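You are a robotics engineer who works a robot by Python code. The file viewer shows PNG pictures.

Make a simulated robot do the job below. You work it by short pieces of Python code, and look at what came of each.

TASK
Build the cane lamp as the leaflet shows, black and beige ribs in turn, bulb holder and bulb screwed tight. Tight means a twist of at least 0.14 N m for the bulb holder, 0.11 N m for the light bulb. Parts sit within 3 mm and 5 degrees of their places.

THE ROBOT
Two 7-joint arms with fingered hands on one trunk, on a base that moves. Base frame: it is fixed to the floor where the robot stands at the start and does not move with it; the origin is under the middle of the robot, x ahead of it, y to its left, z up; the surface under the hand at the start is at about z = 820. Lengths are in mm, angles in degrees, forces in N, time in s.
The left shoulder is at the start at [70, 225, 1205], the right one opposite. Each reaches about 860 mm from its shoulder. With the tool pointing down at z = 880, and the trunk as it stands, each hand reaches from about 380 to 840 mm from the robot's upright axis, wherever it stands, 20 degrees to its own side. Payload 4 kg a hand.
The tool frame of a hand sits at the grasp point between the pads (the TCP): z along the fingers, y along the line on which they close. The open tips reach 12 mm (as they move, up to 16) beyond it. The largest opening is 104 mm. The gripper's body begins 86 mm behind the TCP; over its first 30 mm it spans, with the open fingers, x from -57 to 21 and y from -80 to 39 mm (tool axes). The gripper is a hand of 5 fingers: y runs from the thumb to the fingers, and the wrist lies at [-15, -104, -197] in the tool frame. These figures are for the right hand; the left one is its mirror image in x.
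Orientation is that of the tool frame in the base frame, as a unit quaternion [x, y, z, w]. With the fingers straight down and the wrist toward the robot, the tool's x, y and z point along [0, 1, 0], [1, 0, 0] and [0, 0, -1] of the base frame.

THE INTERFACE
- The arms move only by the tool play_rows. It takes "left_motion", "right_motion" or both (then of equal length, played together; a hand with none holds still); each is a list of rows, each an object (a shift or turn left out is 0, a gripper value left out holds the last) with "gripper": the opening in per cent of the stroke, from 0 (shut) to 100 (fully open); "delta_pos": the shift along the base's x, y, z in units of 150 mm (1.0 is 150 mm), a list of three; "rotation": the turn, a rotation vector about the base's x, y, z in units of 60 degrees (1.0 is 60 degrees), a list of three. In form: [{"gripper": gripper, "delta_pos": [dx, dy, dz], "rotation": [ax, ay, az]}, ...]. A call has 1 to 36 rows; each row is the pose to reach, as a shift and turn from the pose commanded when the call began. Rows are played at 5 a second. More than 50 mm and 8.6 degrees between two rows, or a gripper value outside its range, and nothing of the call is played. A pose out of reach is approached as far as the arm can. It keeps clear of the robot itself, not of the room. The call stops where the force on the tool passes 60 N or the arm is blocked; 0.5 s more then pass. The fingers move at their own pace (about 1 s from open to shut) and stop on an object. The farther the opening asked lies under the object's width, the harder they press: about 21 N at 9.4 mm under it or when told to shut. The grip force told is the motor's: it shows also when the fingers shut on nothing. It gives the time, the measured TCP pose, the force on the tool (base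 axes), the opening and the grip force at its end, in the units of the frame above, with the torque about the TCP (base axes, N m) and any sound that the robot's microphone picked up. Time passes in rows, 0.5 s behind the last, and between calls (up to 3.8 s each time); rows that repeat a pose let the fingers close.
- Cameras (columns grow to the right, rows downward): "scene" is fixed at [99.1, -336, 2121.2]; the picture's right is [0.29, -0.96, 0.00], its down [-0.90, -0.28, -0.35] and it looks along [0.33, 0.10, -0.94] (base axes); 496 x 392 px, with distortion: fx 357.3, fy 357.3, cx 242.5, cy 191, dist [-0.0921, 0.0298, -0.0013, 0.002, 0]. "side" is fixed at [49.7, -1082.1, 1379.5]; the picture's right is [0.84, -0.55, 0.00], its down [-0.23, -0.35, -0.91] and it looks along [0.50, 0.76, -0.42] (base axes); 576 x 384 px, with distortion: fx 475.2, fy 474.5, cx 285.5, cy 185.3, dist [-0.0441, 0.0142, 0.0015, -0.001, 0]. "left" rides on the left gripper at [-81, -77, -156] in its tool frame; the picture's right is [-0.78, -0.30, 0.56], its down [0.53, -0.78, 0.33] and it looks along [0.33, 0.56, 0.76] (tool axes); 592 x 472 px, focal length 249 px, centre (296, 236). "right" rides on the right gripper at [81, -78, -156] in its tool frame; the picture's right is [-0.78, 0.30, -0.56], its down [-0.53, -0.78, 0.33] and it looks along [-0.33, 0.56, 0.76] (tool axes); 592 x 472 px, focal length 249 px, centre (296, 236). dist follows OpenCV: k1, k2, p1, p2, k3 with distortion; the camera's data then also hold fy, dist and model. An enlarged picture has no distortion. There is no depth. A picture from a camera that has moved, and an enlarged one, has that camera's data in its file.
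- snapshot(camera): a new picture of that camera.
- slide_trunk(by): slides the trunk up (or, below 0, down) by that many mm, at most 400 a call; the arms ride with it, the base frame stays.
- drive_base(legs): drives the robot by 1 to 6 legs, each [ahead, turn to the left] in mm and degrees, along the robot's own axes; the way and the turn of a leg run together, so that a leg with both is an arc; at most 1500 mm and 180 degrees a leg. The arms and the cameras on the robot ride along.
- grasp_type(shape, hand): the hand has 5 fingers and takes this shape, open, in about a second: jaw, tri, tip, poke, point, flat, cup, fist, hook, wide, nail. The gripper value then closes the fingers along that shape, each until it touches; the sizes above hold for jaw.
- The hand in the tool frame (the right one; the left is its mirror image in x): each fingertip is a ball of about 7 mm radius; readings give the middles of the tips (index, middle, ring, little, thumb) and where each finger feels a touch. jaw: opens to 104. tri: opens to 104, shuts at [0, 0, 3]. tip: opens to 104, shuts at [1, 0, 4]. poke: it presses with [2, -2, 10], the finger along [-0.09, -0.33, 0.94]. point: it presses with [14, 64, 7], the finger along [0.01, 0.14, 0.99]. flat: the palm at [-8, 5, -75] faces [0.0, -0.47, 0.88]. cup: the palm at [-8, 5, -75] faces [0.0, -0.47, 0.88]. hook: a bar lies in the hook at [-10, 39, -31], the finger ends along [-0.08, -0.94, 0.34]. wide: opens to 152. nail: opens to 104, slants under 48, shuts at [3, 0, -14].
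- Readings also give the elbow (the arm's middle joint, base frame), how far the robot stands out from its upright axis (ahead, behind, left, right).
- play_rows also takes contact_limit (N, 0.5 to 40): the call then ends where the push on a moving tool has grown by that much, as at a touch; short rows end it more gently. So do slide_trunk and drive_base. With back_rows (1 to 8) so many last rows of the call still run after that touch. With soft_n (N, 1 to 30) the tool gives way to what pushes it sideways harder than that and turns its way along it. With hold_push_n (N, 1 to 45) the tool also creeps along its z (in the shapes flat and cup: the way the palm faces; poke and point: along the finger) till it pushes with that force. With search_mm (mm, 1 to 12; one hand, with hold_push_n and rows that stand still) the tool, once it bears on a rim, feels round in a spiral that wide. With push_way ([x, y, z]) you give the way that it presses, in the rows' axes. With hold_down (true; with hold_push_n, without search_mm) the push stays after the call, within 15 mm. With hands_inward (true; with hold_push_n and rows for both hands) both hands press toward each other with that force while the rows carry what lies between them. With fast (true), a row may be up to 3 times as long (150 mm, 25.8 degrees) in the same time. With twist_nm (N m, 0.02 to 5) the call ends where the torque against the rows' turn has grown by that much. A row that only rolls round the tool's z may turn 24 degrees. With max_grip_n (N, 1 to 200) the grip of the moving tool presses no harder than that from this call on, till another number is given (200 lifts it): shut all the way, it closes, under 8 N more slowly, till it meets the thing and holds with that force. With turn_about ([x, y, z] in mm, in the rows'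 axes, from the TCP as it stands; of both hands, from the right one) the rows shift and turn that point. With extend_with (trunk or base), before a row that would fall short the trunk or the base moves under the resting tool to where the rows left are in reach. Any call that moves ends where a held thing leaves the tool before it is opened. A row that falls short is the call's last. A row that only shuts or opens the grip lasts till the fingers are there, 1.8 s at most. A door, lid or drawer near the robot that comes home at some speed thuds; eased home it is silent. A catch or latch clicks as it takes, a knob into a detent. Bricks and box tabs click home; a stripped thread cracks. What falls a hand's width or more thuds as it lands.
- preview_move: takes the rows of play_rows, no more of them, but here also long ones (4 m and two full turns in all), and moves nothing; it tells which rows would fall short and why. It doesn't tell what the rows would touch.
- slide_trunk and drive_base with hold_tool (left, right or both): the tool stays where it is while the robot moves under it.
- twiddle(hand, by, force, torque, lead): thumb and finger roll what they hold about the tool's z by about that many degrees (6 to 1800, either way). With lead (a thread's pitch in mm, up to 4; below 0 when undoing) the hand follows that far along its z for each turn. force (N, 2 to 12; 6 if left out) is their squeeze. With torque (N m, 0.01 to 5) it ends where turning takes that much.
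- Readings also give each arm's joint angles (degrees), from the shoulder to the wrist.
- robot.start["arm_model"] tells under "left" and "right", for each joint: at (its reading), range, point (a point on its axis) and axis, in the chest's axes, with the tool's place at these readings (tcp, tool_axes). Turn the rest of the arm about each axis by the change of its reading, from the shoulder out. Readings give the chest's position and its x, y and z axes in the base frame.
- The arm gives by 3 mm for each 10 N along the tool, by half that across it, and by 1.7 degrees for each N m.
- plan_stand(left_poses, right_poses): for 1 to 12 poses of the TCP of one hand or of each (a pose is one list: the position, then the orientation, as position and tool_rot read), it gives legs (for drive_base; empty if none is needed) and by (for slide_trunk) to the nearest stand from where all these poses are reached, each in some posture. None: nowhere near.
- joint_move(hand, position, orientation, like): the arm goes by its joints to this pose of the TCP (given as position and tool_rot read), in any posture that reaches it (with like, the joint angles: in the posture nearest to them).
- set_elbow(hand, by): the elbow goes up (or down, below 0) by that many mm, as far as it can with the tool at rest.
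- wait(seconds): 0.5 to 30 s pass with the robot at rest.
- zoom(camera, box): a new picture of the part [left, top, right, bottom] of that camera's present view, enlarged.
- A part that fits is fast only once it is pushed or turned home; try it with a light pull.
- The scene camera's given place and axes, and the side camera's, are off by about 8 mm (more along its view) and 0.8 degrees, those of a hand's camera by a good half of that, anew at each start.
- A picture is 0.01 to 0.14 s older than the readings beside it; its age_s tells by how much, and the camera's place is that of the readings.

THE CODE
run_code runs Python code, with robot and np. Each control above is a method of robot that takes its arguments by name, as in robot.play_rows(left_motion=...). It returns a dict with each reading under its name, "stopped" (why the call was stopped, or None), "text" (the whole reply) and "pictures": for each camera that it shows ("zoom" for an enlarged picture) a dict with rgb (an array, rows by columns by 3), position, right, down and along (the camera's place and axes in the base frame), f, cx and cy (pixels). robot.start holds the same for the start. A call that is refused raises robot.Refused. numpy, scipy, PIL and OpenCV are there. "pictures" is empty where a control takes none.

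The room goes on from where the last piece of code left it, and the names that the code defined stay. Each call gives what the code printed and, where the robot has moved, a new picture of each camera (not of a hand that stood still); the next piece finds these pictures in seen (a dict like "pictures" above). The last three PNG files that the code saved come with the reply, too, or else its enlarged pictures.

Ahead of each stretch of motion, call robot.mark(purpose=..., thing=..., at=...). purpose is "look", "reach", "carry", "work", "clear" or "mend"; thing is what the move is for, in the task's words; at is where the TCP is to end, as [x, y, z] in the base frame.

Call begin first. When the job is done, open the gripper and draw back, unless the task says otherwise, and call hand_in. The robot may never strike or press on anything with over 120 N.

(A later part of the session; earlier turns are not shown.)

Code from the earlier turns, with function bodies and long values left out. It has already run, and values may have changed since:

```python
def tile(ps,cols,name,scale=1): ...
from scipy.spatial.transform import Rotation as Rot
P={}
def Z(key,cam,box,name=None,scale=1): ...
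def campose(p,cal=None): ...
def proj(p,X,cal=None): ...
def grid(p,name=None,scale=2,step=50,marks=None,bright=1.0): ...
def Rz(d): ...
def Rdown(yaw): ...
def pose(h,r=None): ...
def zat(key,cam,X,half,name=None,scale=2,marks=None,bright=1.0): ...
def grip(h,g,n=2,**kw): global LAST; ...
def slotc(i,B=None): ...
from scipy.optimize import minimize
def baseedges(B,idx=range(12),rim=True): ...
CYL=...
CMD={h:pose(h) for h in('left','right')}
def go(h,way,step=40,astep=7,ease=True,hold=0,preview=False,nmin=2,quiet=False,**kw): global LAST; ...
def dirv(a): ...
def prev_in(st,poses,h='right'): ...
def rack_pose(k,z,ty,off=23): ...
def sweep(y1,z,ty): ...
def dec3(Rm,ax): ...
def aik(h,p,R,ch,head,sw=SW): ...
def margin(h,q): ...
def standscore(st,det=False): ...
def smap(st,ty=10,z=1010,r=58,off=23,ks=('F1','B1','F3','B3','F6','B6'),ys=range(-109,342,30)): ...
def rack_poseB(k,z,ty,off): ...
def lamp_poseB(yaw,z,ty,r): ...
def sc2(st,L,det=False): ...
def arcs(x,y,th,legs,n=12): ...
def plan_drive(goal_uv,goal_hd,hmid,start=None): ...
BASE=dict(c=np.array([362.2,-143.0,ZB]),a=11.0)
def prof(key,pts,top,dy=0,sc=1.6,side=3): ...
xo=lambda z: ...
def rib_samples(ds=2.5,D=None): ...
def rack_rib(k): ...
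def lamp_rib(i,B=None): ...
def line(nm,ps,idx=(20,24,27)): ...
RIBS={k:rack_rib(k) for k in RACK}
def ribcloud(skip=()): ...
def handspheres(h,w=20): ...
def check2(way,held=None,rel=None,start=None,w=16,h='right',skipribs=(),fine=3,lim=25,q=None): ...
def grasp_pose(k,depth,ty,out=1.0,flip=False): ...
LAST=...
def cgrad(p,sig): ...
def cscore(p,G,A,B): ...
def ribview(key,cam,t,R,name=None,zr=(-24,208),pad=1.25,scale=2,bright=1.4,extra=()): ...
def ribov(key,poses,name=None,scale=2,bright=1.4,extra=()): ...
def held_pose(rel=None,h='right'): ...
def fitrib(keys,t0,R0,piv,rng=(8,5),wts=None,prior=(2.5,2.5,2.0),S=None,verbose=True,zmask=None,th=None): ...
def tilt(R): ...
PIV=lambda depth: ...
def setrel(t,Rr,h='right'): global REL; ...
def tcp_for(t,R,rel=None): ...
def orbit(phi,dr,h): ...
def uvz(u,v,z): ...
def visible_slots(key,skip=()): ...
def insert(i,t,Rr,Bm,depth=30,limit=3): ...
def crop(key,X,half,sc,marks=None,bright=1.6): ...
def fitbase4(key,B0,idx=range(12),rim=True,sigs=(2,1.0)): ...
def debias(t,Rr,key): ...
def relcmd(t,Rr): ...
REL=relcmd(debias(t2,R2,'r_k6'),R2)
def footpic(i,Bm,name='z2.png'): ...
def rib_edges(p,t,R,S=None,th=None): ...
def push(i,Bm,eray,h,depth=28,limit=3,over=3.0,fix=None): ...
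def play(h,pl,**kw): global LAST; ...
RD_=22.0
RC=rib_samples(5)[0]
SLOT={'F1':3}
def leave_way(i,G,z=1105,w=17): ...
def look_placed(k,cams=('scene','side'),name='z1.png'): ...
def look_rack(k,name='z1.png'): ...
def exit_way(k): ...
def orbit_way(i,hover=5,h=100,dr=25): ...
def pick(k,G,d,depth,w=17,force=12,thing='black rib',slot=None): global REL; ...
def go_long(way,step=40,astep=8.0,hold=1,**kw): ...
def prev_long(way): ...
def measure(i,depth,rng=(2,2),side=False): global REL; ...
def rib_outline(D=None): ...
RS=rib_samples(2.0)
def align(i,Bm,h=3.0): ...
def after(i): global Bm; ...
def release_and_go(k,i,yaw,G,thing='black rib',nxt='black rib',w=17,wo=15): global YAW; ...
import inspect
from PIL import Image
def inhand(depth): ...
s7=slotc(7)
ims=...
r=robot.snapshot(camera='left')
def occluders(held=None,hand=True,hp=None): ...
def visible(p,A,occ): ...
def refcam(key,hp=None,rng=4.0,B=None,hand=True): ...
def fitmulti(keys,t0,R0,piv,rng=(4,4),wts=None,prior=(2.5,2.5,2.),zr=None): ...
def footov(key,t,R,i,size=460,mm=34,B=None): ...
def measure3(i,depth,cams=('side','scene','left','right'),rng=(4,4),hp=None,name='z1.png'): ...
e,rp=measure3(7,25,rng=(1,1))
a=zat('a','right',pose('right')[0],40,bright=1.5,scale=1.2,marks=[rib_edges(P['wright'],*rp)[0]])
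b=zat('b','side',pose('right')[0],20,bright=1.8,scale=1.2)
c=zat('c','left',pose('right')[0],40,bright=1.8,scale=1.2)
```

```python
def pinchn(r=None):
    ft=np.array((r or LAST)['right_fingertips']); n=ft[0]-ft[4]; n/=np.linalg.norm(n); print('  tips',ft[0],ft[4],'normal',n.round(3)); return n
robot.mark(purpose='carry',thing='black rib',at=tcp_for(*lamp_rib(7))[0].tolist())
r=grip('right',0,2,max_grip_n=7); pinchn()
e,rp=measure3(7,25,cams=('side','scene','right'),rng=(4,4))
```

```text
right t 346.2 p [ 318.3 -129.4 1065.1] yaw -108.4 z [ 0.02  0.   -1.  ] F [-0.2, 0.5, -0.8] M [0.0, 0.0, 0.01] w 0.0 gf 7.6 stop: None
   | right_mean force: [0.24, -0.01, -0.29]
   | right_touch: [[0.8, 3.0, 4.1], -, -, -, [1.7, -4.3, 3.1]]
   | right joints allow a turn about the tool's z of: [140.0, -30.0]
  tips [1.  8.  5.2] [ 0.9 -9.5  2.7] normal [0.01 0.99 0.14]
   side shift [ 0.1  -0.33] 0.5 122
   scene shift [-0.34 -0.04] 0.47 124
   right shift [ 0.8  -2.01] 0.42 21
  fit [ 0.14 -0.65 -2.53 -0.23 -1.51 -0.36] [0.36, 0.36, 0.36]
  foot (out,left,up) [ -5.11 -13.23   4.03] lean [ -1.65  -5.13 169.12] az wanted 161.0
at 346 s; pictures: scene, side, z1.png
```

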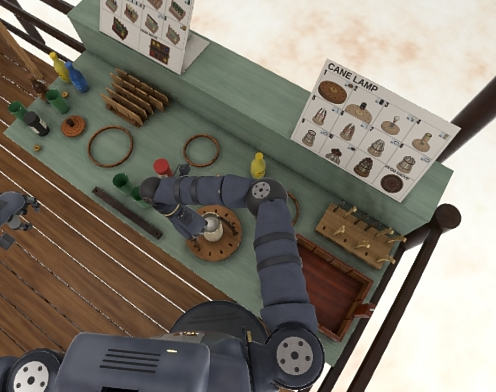

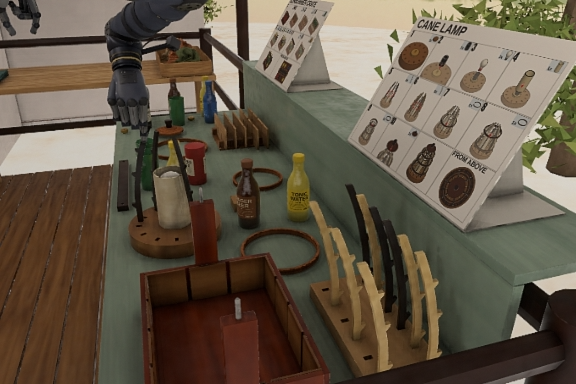

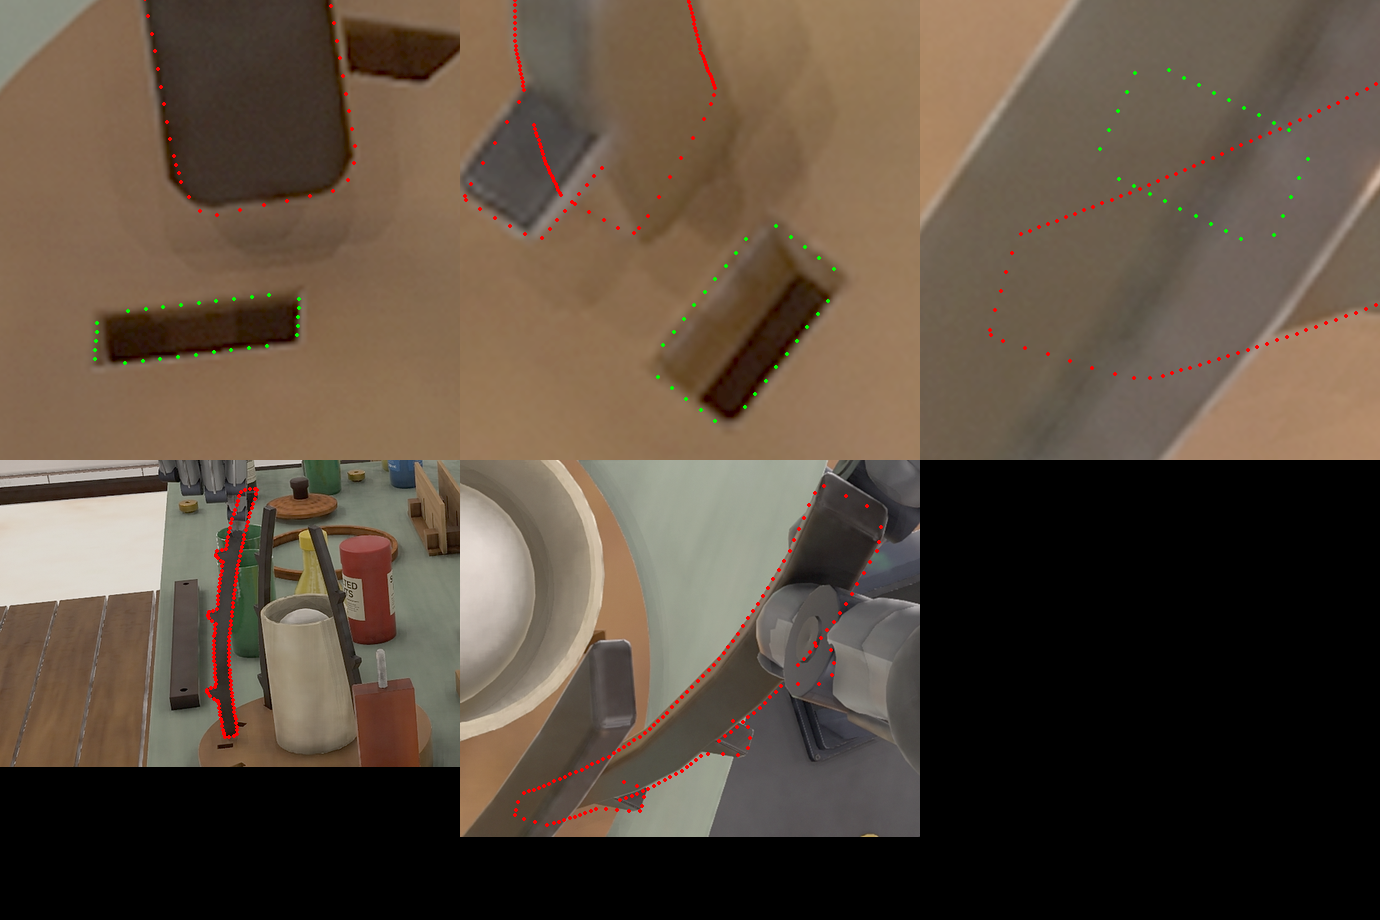

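```python
def align3(i,h=3.5,off=(0,0)):
    ts,Rs=lamp_rib(i); p,R=tcp_for(ts+Rs@[off[0],off[1],RD_+h],Rs); pm,Rm=pose('right'); pc,Rc=CMD['right']
    return go('right',[(p+pc-pm,R@Rm.T@Rc)],step=5,astep=2.5,hold=1)
r=align3(7,4.0); pinchn()
e,rp=measure3(7,25,cams=('side','scene','right'),rng=(2,2))
```

```text
right t 347.7 p [ 318.3 -125.9 1064. ] yaw -116.6 z [-0.04 -0.08 -1.  ] F [-0.5, 0.9, -0.7] M [0.02, -0.04, -0.01] w 0.0 gf 6.6 stop: None
   | right_touch: [[0.9, 2.7, 3.9], -, -, -, [0.6, -4.1, 4.3]]
   | right joints allow a turn about the tool's z of: [140.0, -30.0]
  tips [1.  8.5 3.6] [ 0.9 -9.5  2.7] normal [0.01 1.   0.05]
   side shift [ 0.07 -0.31] 0.51 133
   scene shift [-0.39  0.01] 0.47 107
   right shift [1.19 0.05] 0.43 6
  fit [ 1.55  0.37 -2.    0.05 -1.11  1.13] [0.387, 0.387, 0.385]
  foot (out,left,up) [-1.44  1.28  3.93] lean [ -0.37   1.56 158.95] az wanted 161.0
at 348 s; pictures: scene, right, side, z1.png
```

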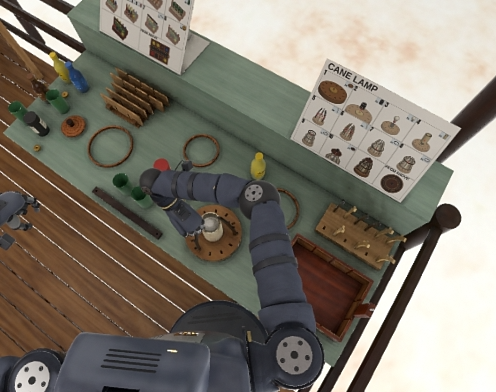

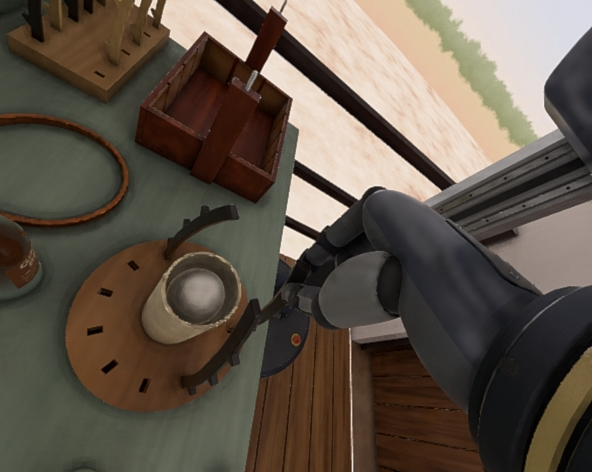

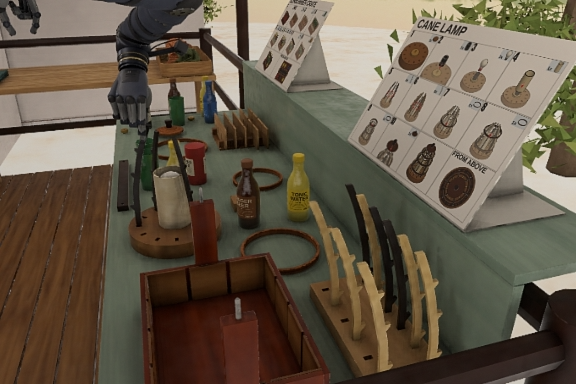

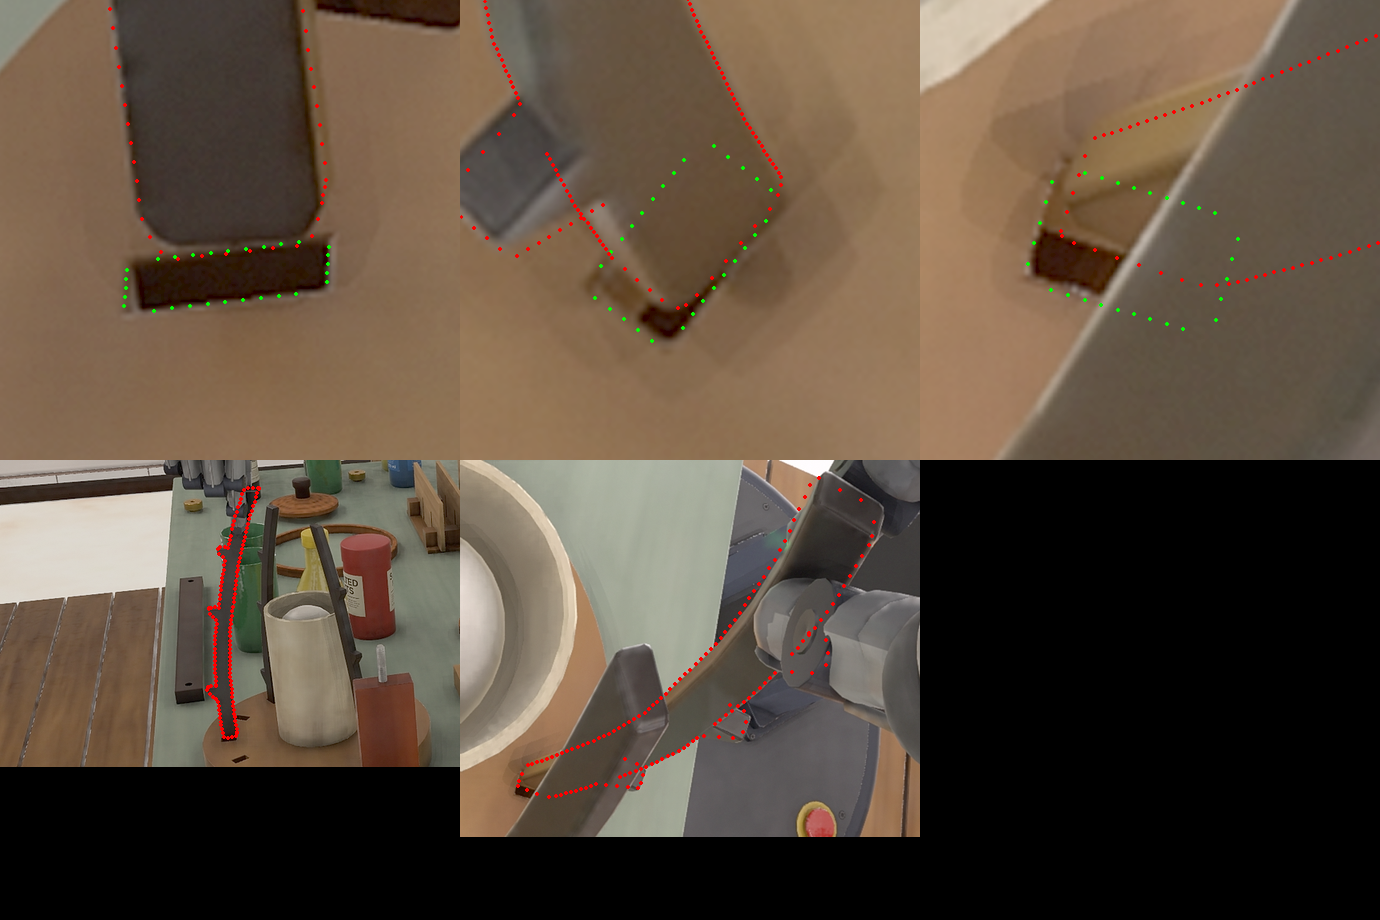

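```python
def push3(i,e,depth=28,limit=4,over=3.0):
    p,R=CMD['right']; ts,Rs=lamp_rib(i); h=e[2]; dz=np.array([0,0,-1.]); p1=p-(e[0]*Rs[:,0]+e[1]*Rs[:,1]); n=int(np.ceil((h+over)/1.6))
    pl=[(p1,R,None)]*(2 if np.linalg.norm(e[:2])>.7 else 1)+[(p1+dz*(h+over)*(k+1)/n,R,None) for k in range(n)]
    n=int(np.ceil((depth-over)/3)); pl+=[(p1+dz*(h+over+(depth-over)*(k+1)/n),R,None) for k in range(n)]
    r=play('right',pl,contact_limit=limit); dd=p[2]-CMD['right'][0][2]-h; print('  foot is about %.1f mm into the slot'%dd); return r,dd
def after3(i,cams=('side','scene','right')):
    tile([zat('a'+c,c,slotc(i)+[0,0,14],{'side':22,'scene':20,'left':40,'right':45}[c],scale=1.0,bright=1.8,marks=[rib_edges(P['f'+c],*lamp_rib(i),S=tuple(a[RS[0][:,2]>0] for a in RS))[0]]) for c in cams],3,'z1.png')
r,dd=push3(7,(-1.55,1.25,3.9)); after3(7)
```

```text
right t 349.9 p [ 316.6 -124.3 1060.6] yaw -116.6 z [-0.04 -0.08 -1.  ] F [-0.1, 1.1, 0.7] M [-0.03, 0.04, 0.01] w 1.7 gf 7.5 stop: stopped in row 8 (right hand): the force on the tool changed by as much as was asked; the commanded pose now lies on the row's line, as far along as the tool got
   | right_touch: [[0.8, 2.9, 4.9], -, -, -, [1.2, -3.8, 2.8]]
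   | right joints allow a turn about the tool's z of: [140.0, -30.0]
   | stopped in row 8 (right hand): the force on the tool changed by as much as was asked; the commanded pose now lies on the row's line, as far along as the tool got
  foot is about 0.5 mm into the slot
at 350 s; pictures: scene, right, side, z1.png
```

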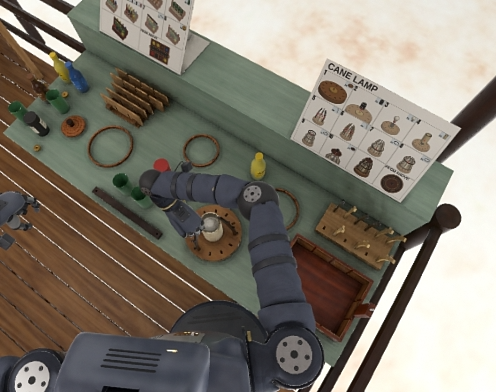

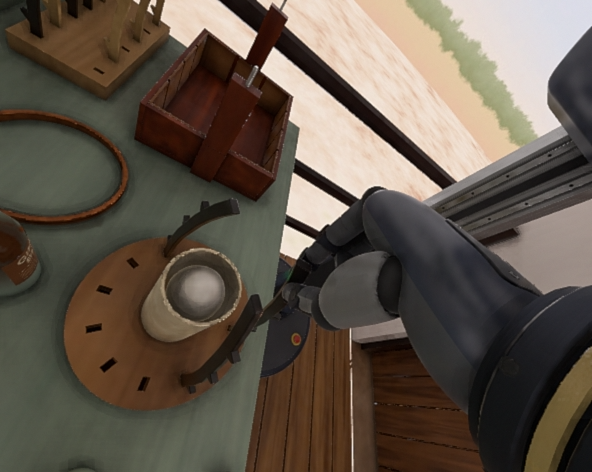

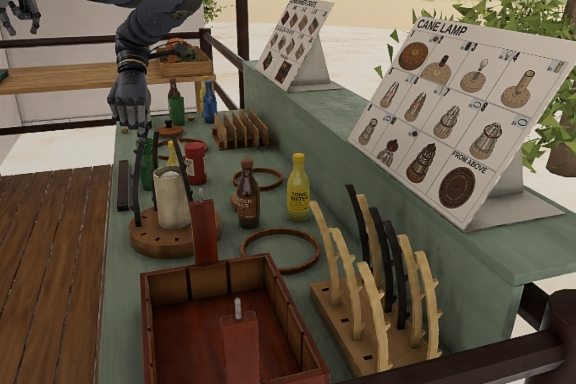

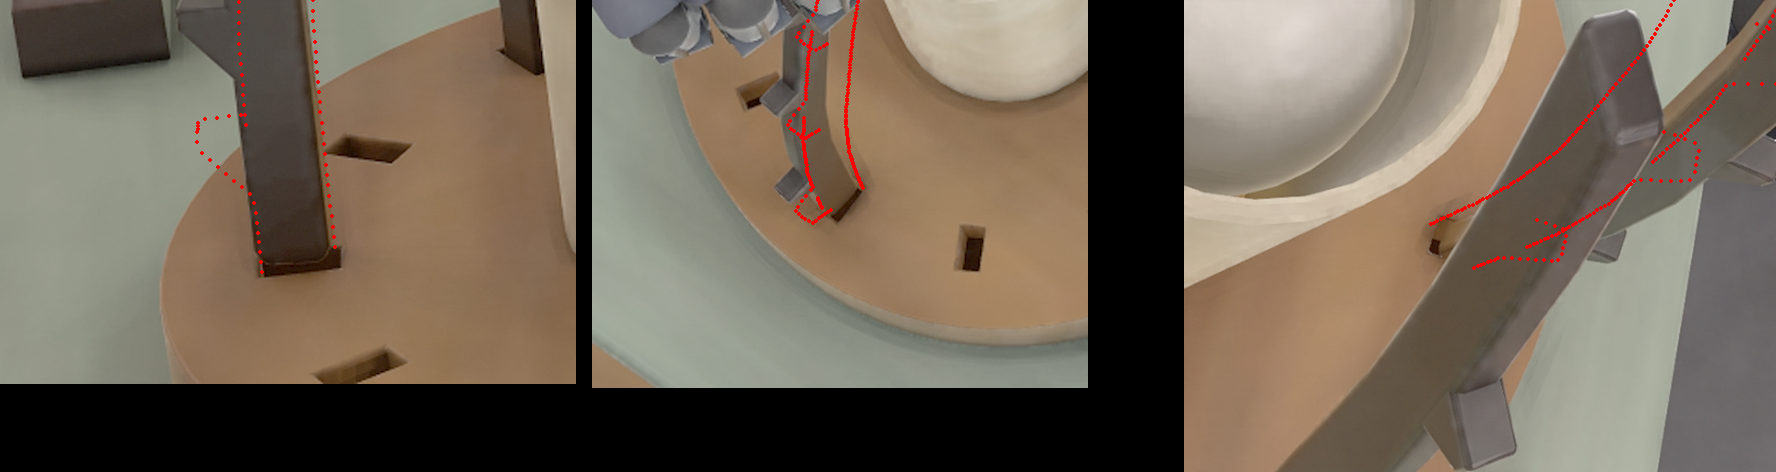

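```python
e,rp=measure3(7,25,cams=('side','scene','right'),rng=(1,1))
tile([footov(k,*rp,7,size=560,mm=26) for k in('fside','fscene','fright')],3,'z2.png')
def rawv(key,i,size=560,mm=26):
    t,R=rp; p=P[key]; ts,Rs=lamp_rib(i); u=proj(p,(ts+t-RD_*R[:,2])/2+[0,0,2]); pxmm=p['f']/np.linalg.norm(campose(p)[1]-ts); s=size/(mm*pxmm); import cv2
    M=np.array([[s,0,size/2-s*u[0]+(s-1)/2],[0,s,size/2-s*u[1]+(s-1)/2]]); a=cv2.warpAffine(np.ascontiguousarray(p['rgb']),M,(size,size),flags=cv2.INTER_CUBIC)
    return (255*(a/255.)**(1/1.8)).astype('uint8')
tile([rawv(k,7) for k in('fside','fscene','fright')],3,'z3.png')
```

```text
side shift [ 0.05 -0.31] 0.52 124
   scene shift [-0.42 -0.01] 0.48 101
   right shift [ 2.27 -0.17] 0.35 8
  fit [-0.47  0.07 -0.23  0.09  0.21 -0.41] [0.384, 0.384, 0.384]
  foot (out,left,up) [ 0.45 -1.29  0.05] lean [ -0.45   1.09 158.72] az wanted 161.0
at 350 s; pictures: z1.png, z2.png, z3.png
```

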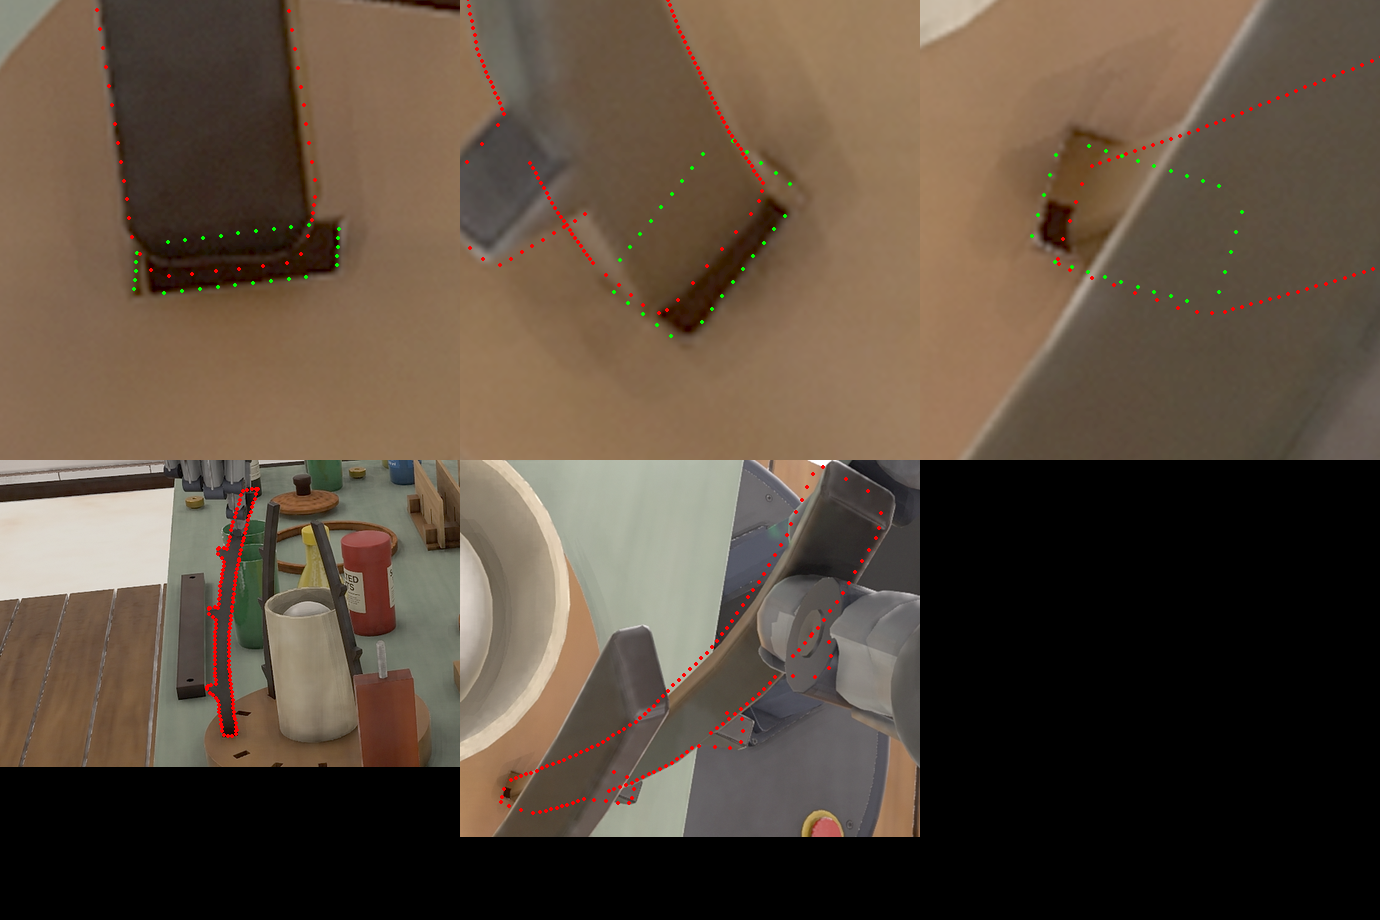

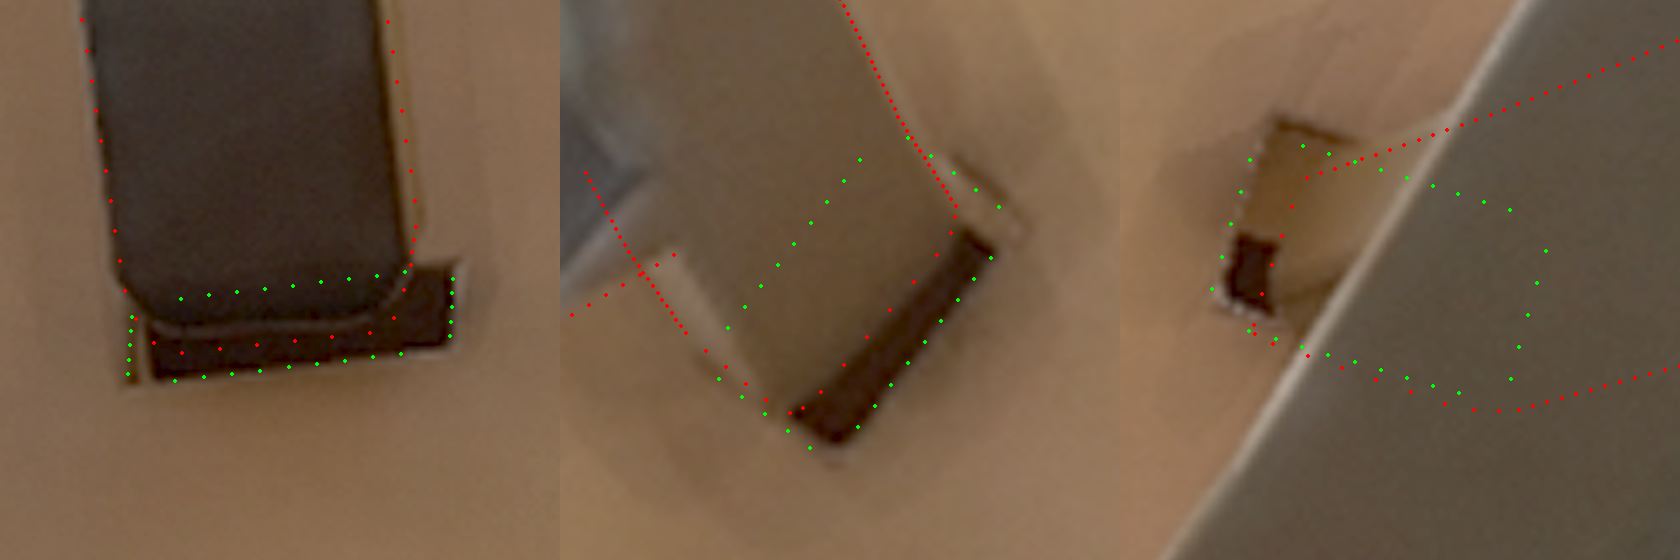

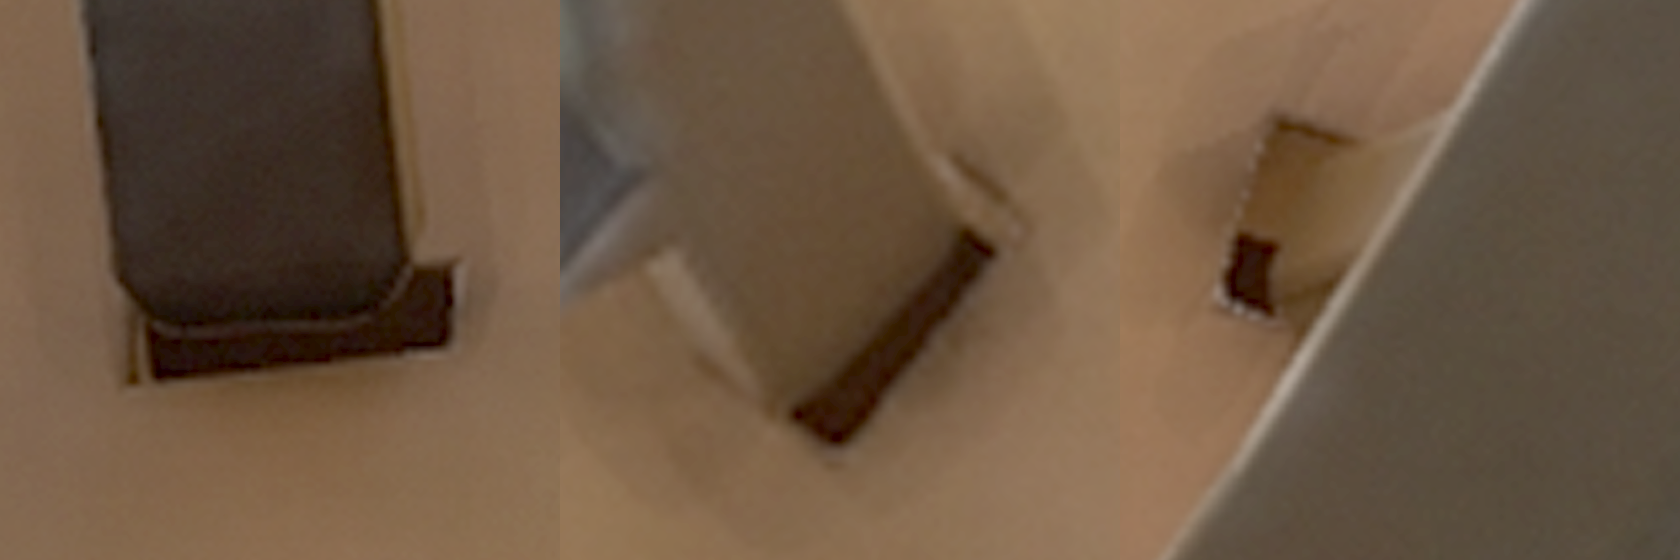

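```python
def nudge(i,dout,dleft,up,dyaw=0):
    p,R=CMD['right']; ts,Rs=lamp_rib(i); t,Rr=held_pose(); foot=t-RD_*Rr[:,2]+(p-pose('right')[0]); D=Rz(dyaw)
    p1=foot+D@(p-foot)+Rs@[dout,dleft,up]
    return play('right',[(p+[0,0,up],R,None),(p1,D@R,None),(p1,D@R,None)])
robot.mark(purpose='mend',thing='black rib',at=tcp_for(*lamp_rib(7))[0].tolist())
r=nudge(7,-.5,1.4,1.5,3.0)
e,rp=measure3(7,25,cams=('side','scene','right'),rng=(1,1))
tile([footov(k,*rp,7,size=560,mm=26) for k in('fside','fscene','fright')]+[rawv(k,7) for k in('fside','fscene','fright')],3,'z1.png')
```

```text
right t 350.7 p [ 316.2 -124.7 1062.2] yaw -113.5 z [-0.03 -0.08 -1.  ] F [0.2, -0.2, 0.5] M [0.02, 0.01, 0.01] w 1.7 gf 6.8 stop: None
   | right_touch: [[0.5, 2.6, 4.1], -, -, -, [1.0, -4.0, 3.3]]
   | right joints allow a turn about the tool's z of: [140.0, -20.0]
   side shift [ 0.08 -0.31] 0.52 119
   scene shift [-0.45 -0.04] 0.47 93
   right shift [1.95 0.81] 0.43 10
  fit [-0.52  0.6  -2.04  0.07 -0.16 -0.15] [0.367, 0.367, 0.366]
  foot (out,left,up) [-1.56 -1.57  1.09] lean [ -1.09   0.75 159.87] az wanted 161.0
at 351 s; pictures: scene, right, side, z1.png
```

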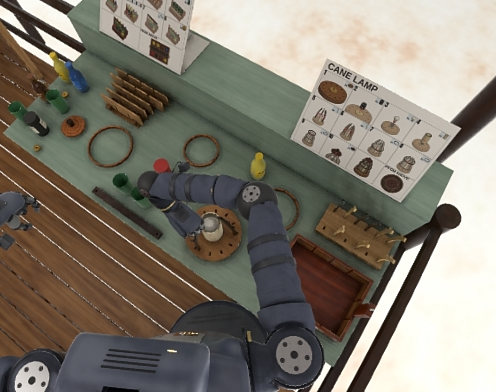

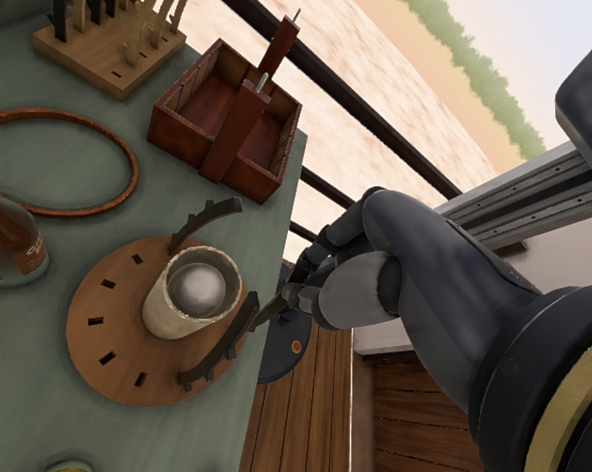

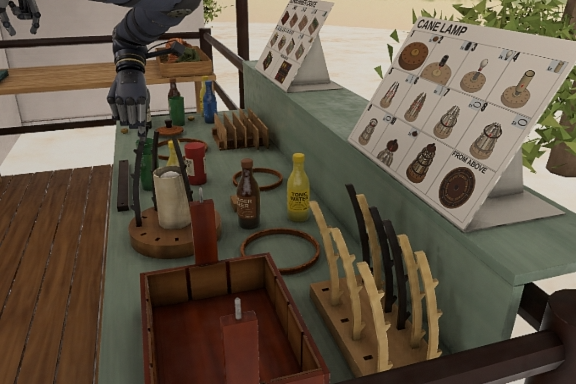

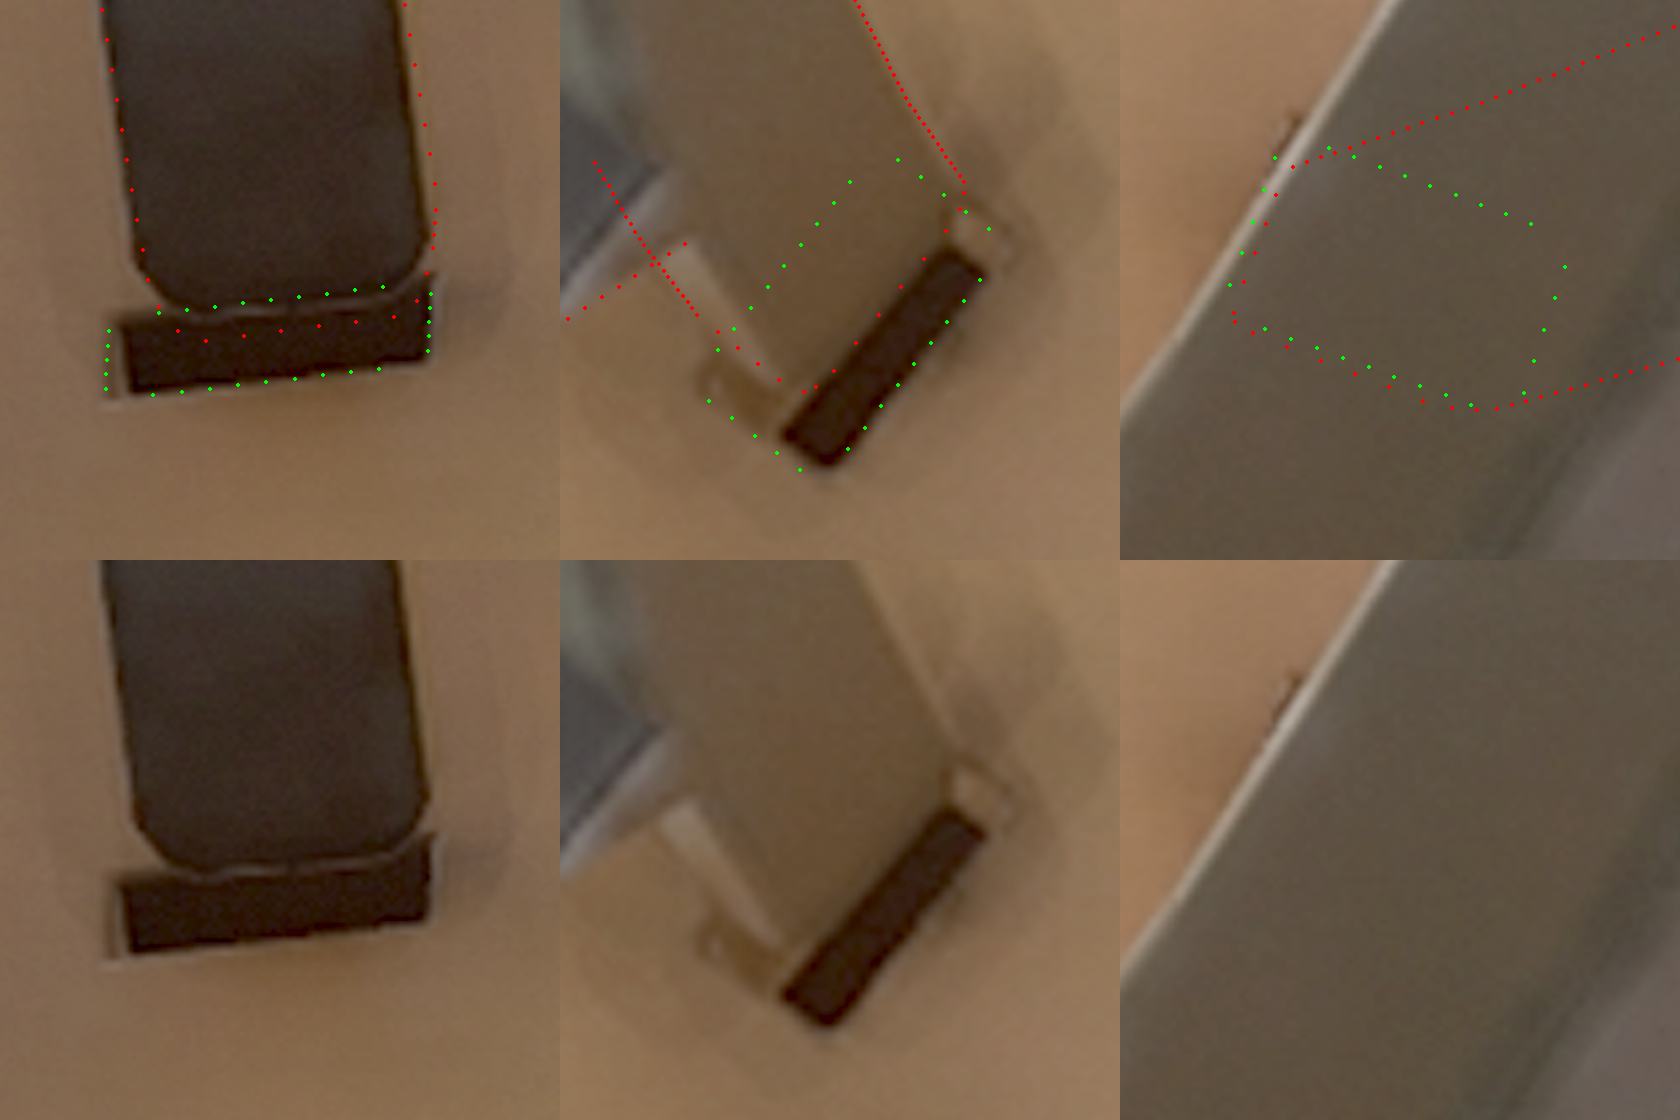

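```python
p,R=CMD['right']; ts,Rs=lamp_rib(7); p1=p+Rs@[1.0,1.6,0]
r=play('right',[(p1,R,None)]*2)
e,rp=measure3(7,25,cams=('side','scene','right'),rng=(1,1))
tile([footov(k,*rp,7,size=560,mm=26) for k in('fside','fscene','fright')]+[rawv(k,7) for k in('fside','fscene','fright')],3,'z1.png')
```

```text
right t 351.3 p [ 315.  -125.4 1062.3] yaw -113.5 z [-0.03 -0.08 -1.  ] F [0.3, 0.8, -0.6] M [-0.01, 0.01, 0.0] w 1.7 gf 7.1 stop: None
   | right_touch: [[1.1, 2.7, 3.8], -, -, -, [1.4, -3.3, 3.0]]
   | right joints allow a turn about the tool's z of: [140.0, -20.0]
   side shift [ 0.07 -0.31] 0.51 126
   scene shift [-0.4  0. ] 0.47 101
   right shift [ 2.32 -0.12] 0.43 11
  fit [ 0.7  -0.01 -0.34 -0.73 -0.54  0.49] [0.371, 0.371, 0.37]
  foot (out,left,up) [-1.28  1.25  1.74] lean [ -1.09   1.44 159.52] az wanted 161.0
at 351 s; pictures: scene, side, z1.png
```

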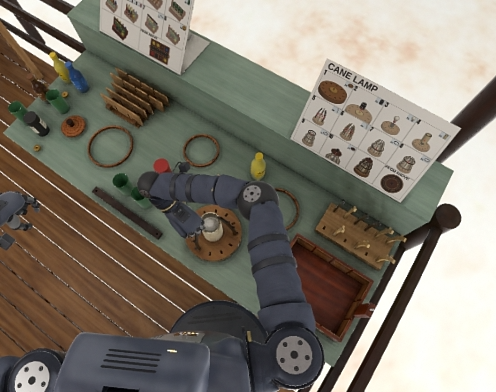

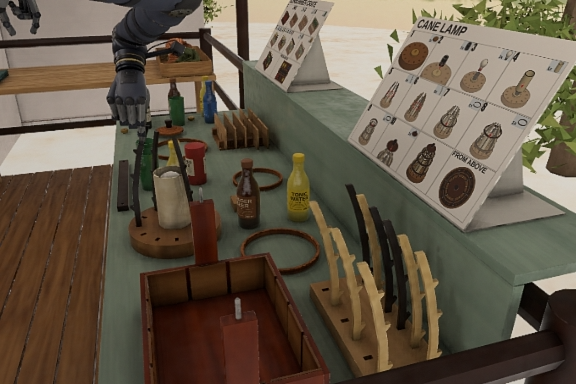

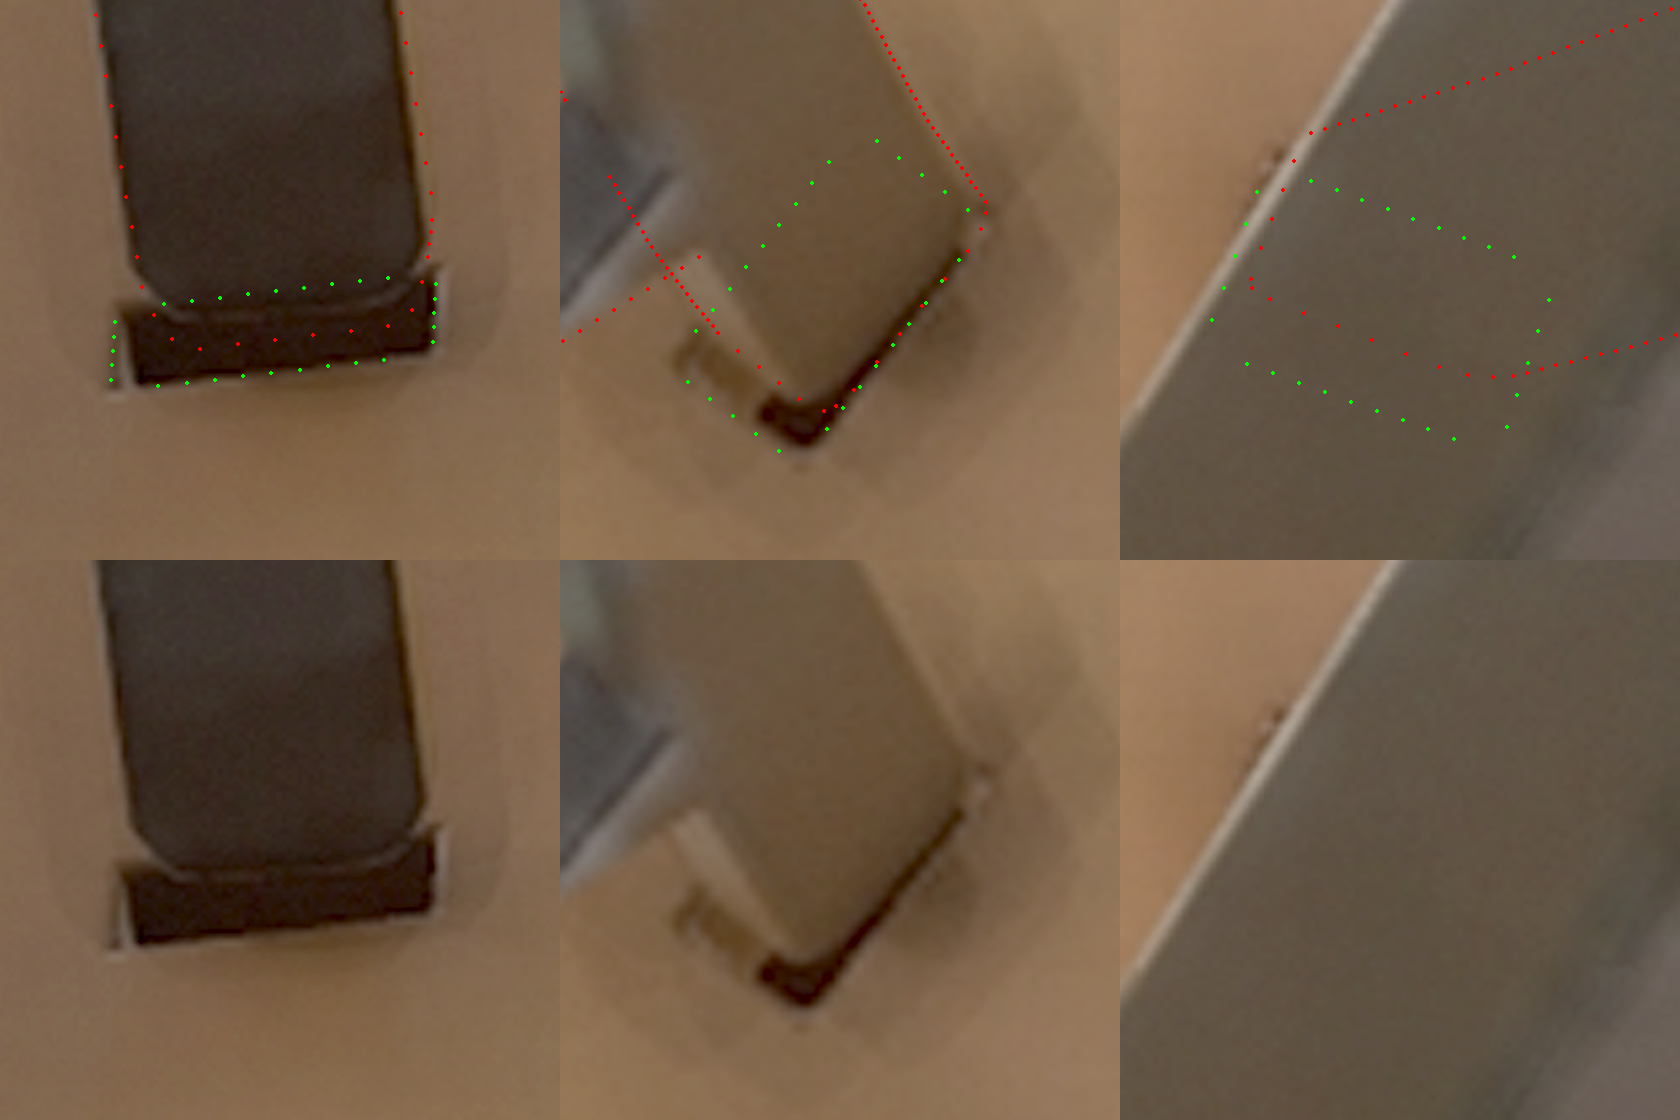

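```python
robot.mark(purpose='work',thing='black rib',at=tcp_for(*lamp_rib(7))[0].tolist())
r,dd=push3(7,(-.5,.4,1.2)); after3(7)
```

```text
right t 354.3 p [ 315.1 -125.1 1039.5] yaw -113.5 z [-0.03 -0.08 -1.  ] F [0.2, 0.0, 0.3] M [0.0, -0.01, 0.04] w 2.1 gf 7.2 stop: stopped in row 13 (right hand): the force on the tool changed by as much as was asked; the commanded pose now lies on the row's line, as far along as the tool got
   | right_touch: [[1.2, 3.7, 4.0], -, -, -, [1.2, -2.6, 3.0]]
   | right joints allow a turn about the tool's z of: [140.0, -20.0]
   | stopped in row 13 (right hand): the force on the tool changed by as much as was asked; the commanded pose now lies on the row's line, as far along as the tool got
  foot is about 21.4 mm into the slot
at 354 s; pictures: scene, right, side, z1.png
```

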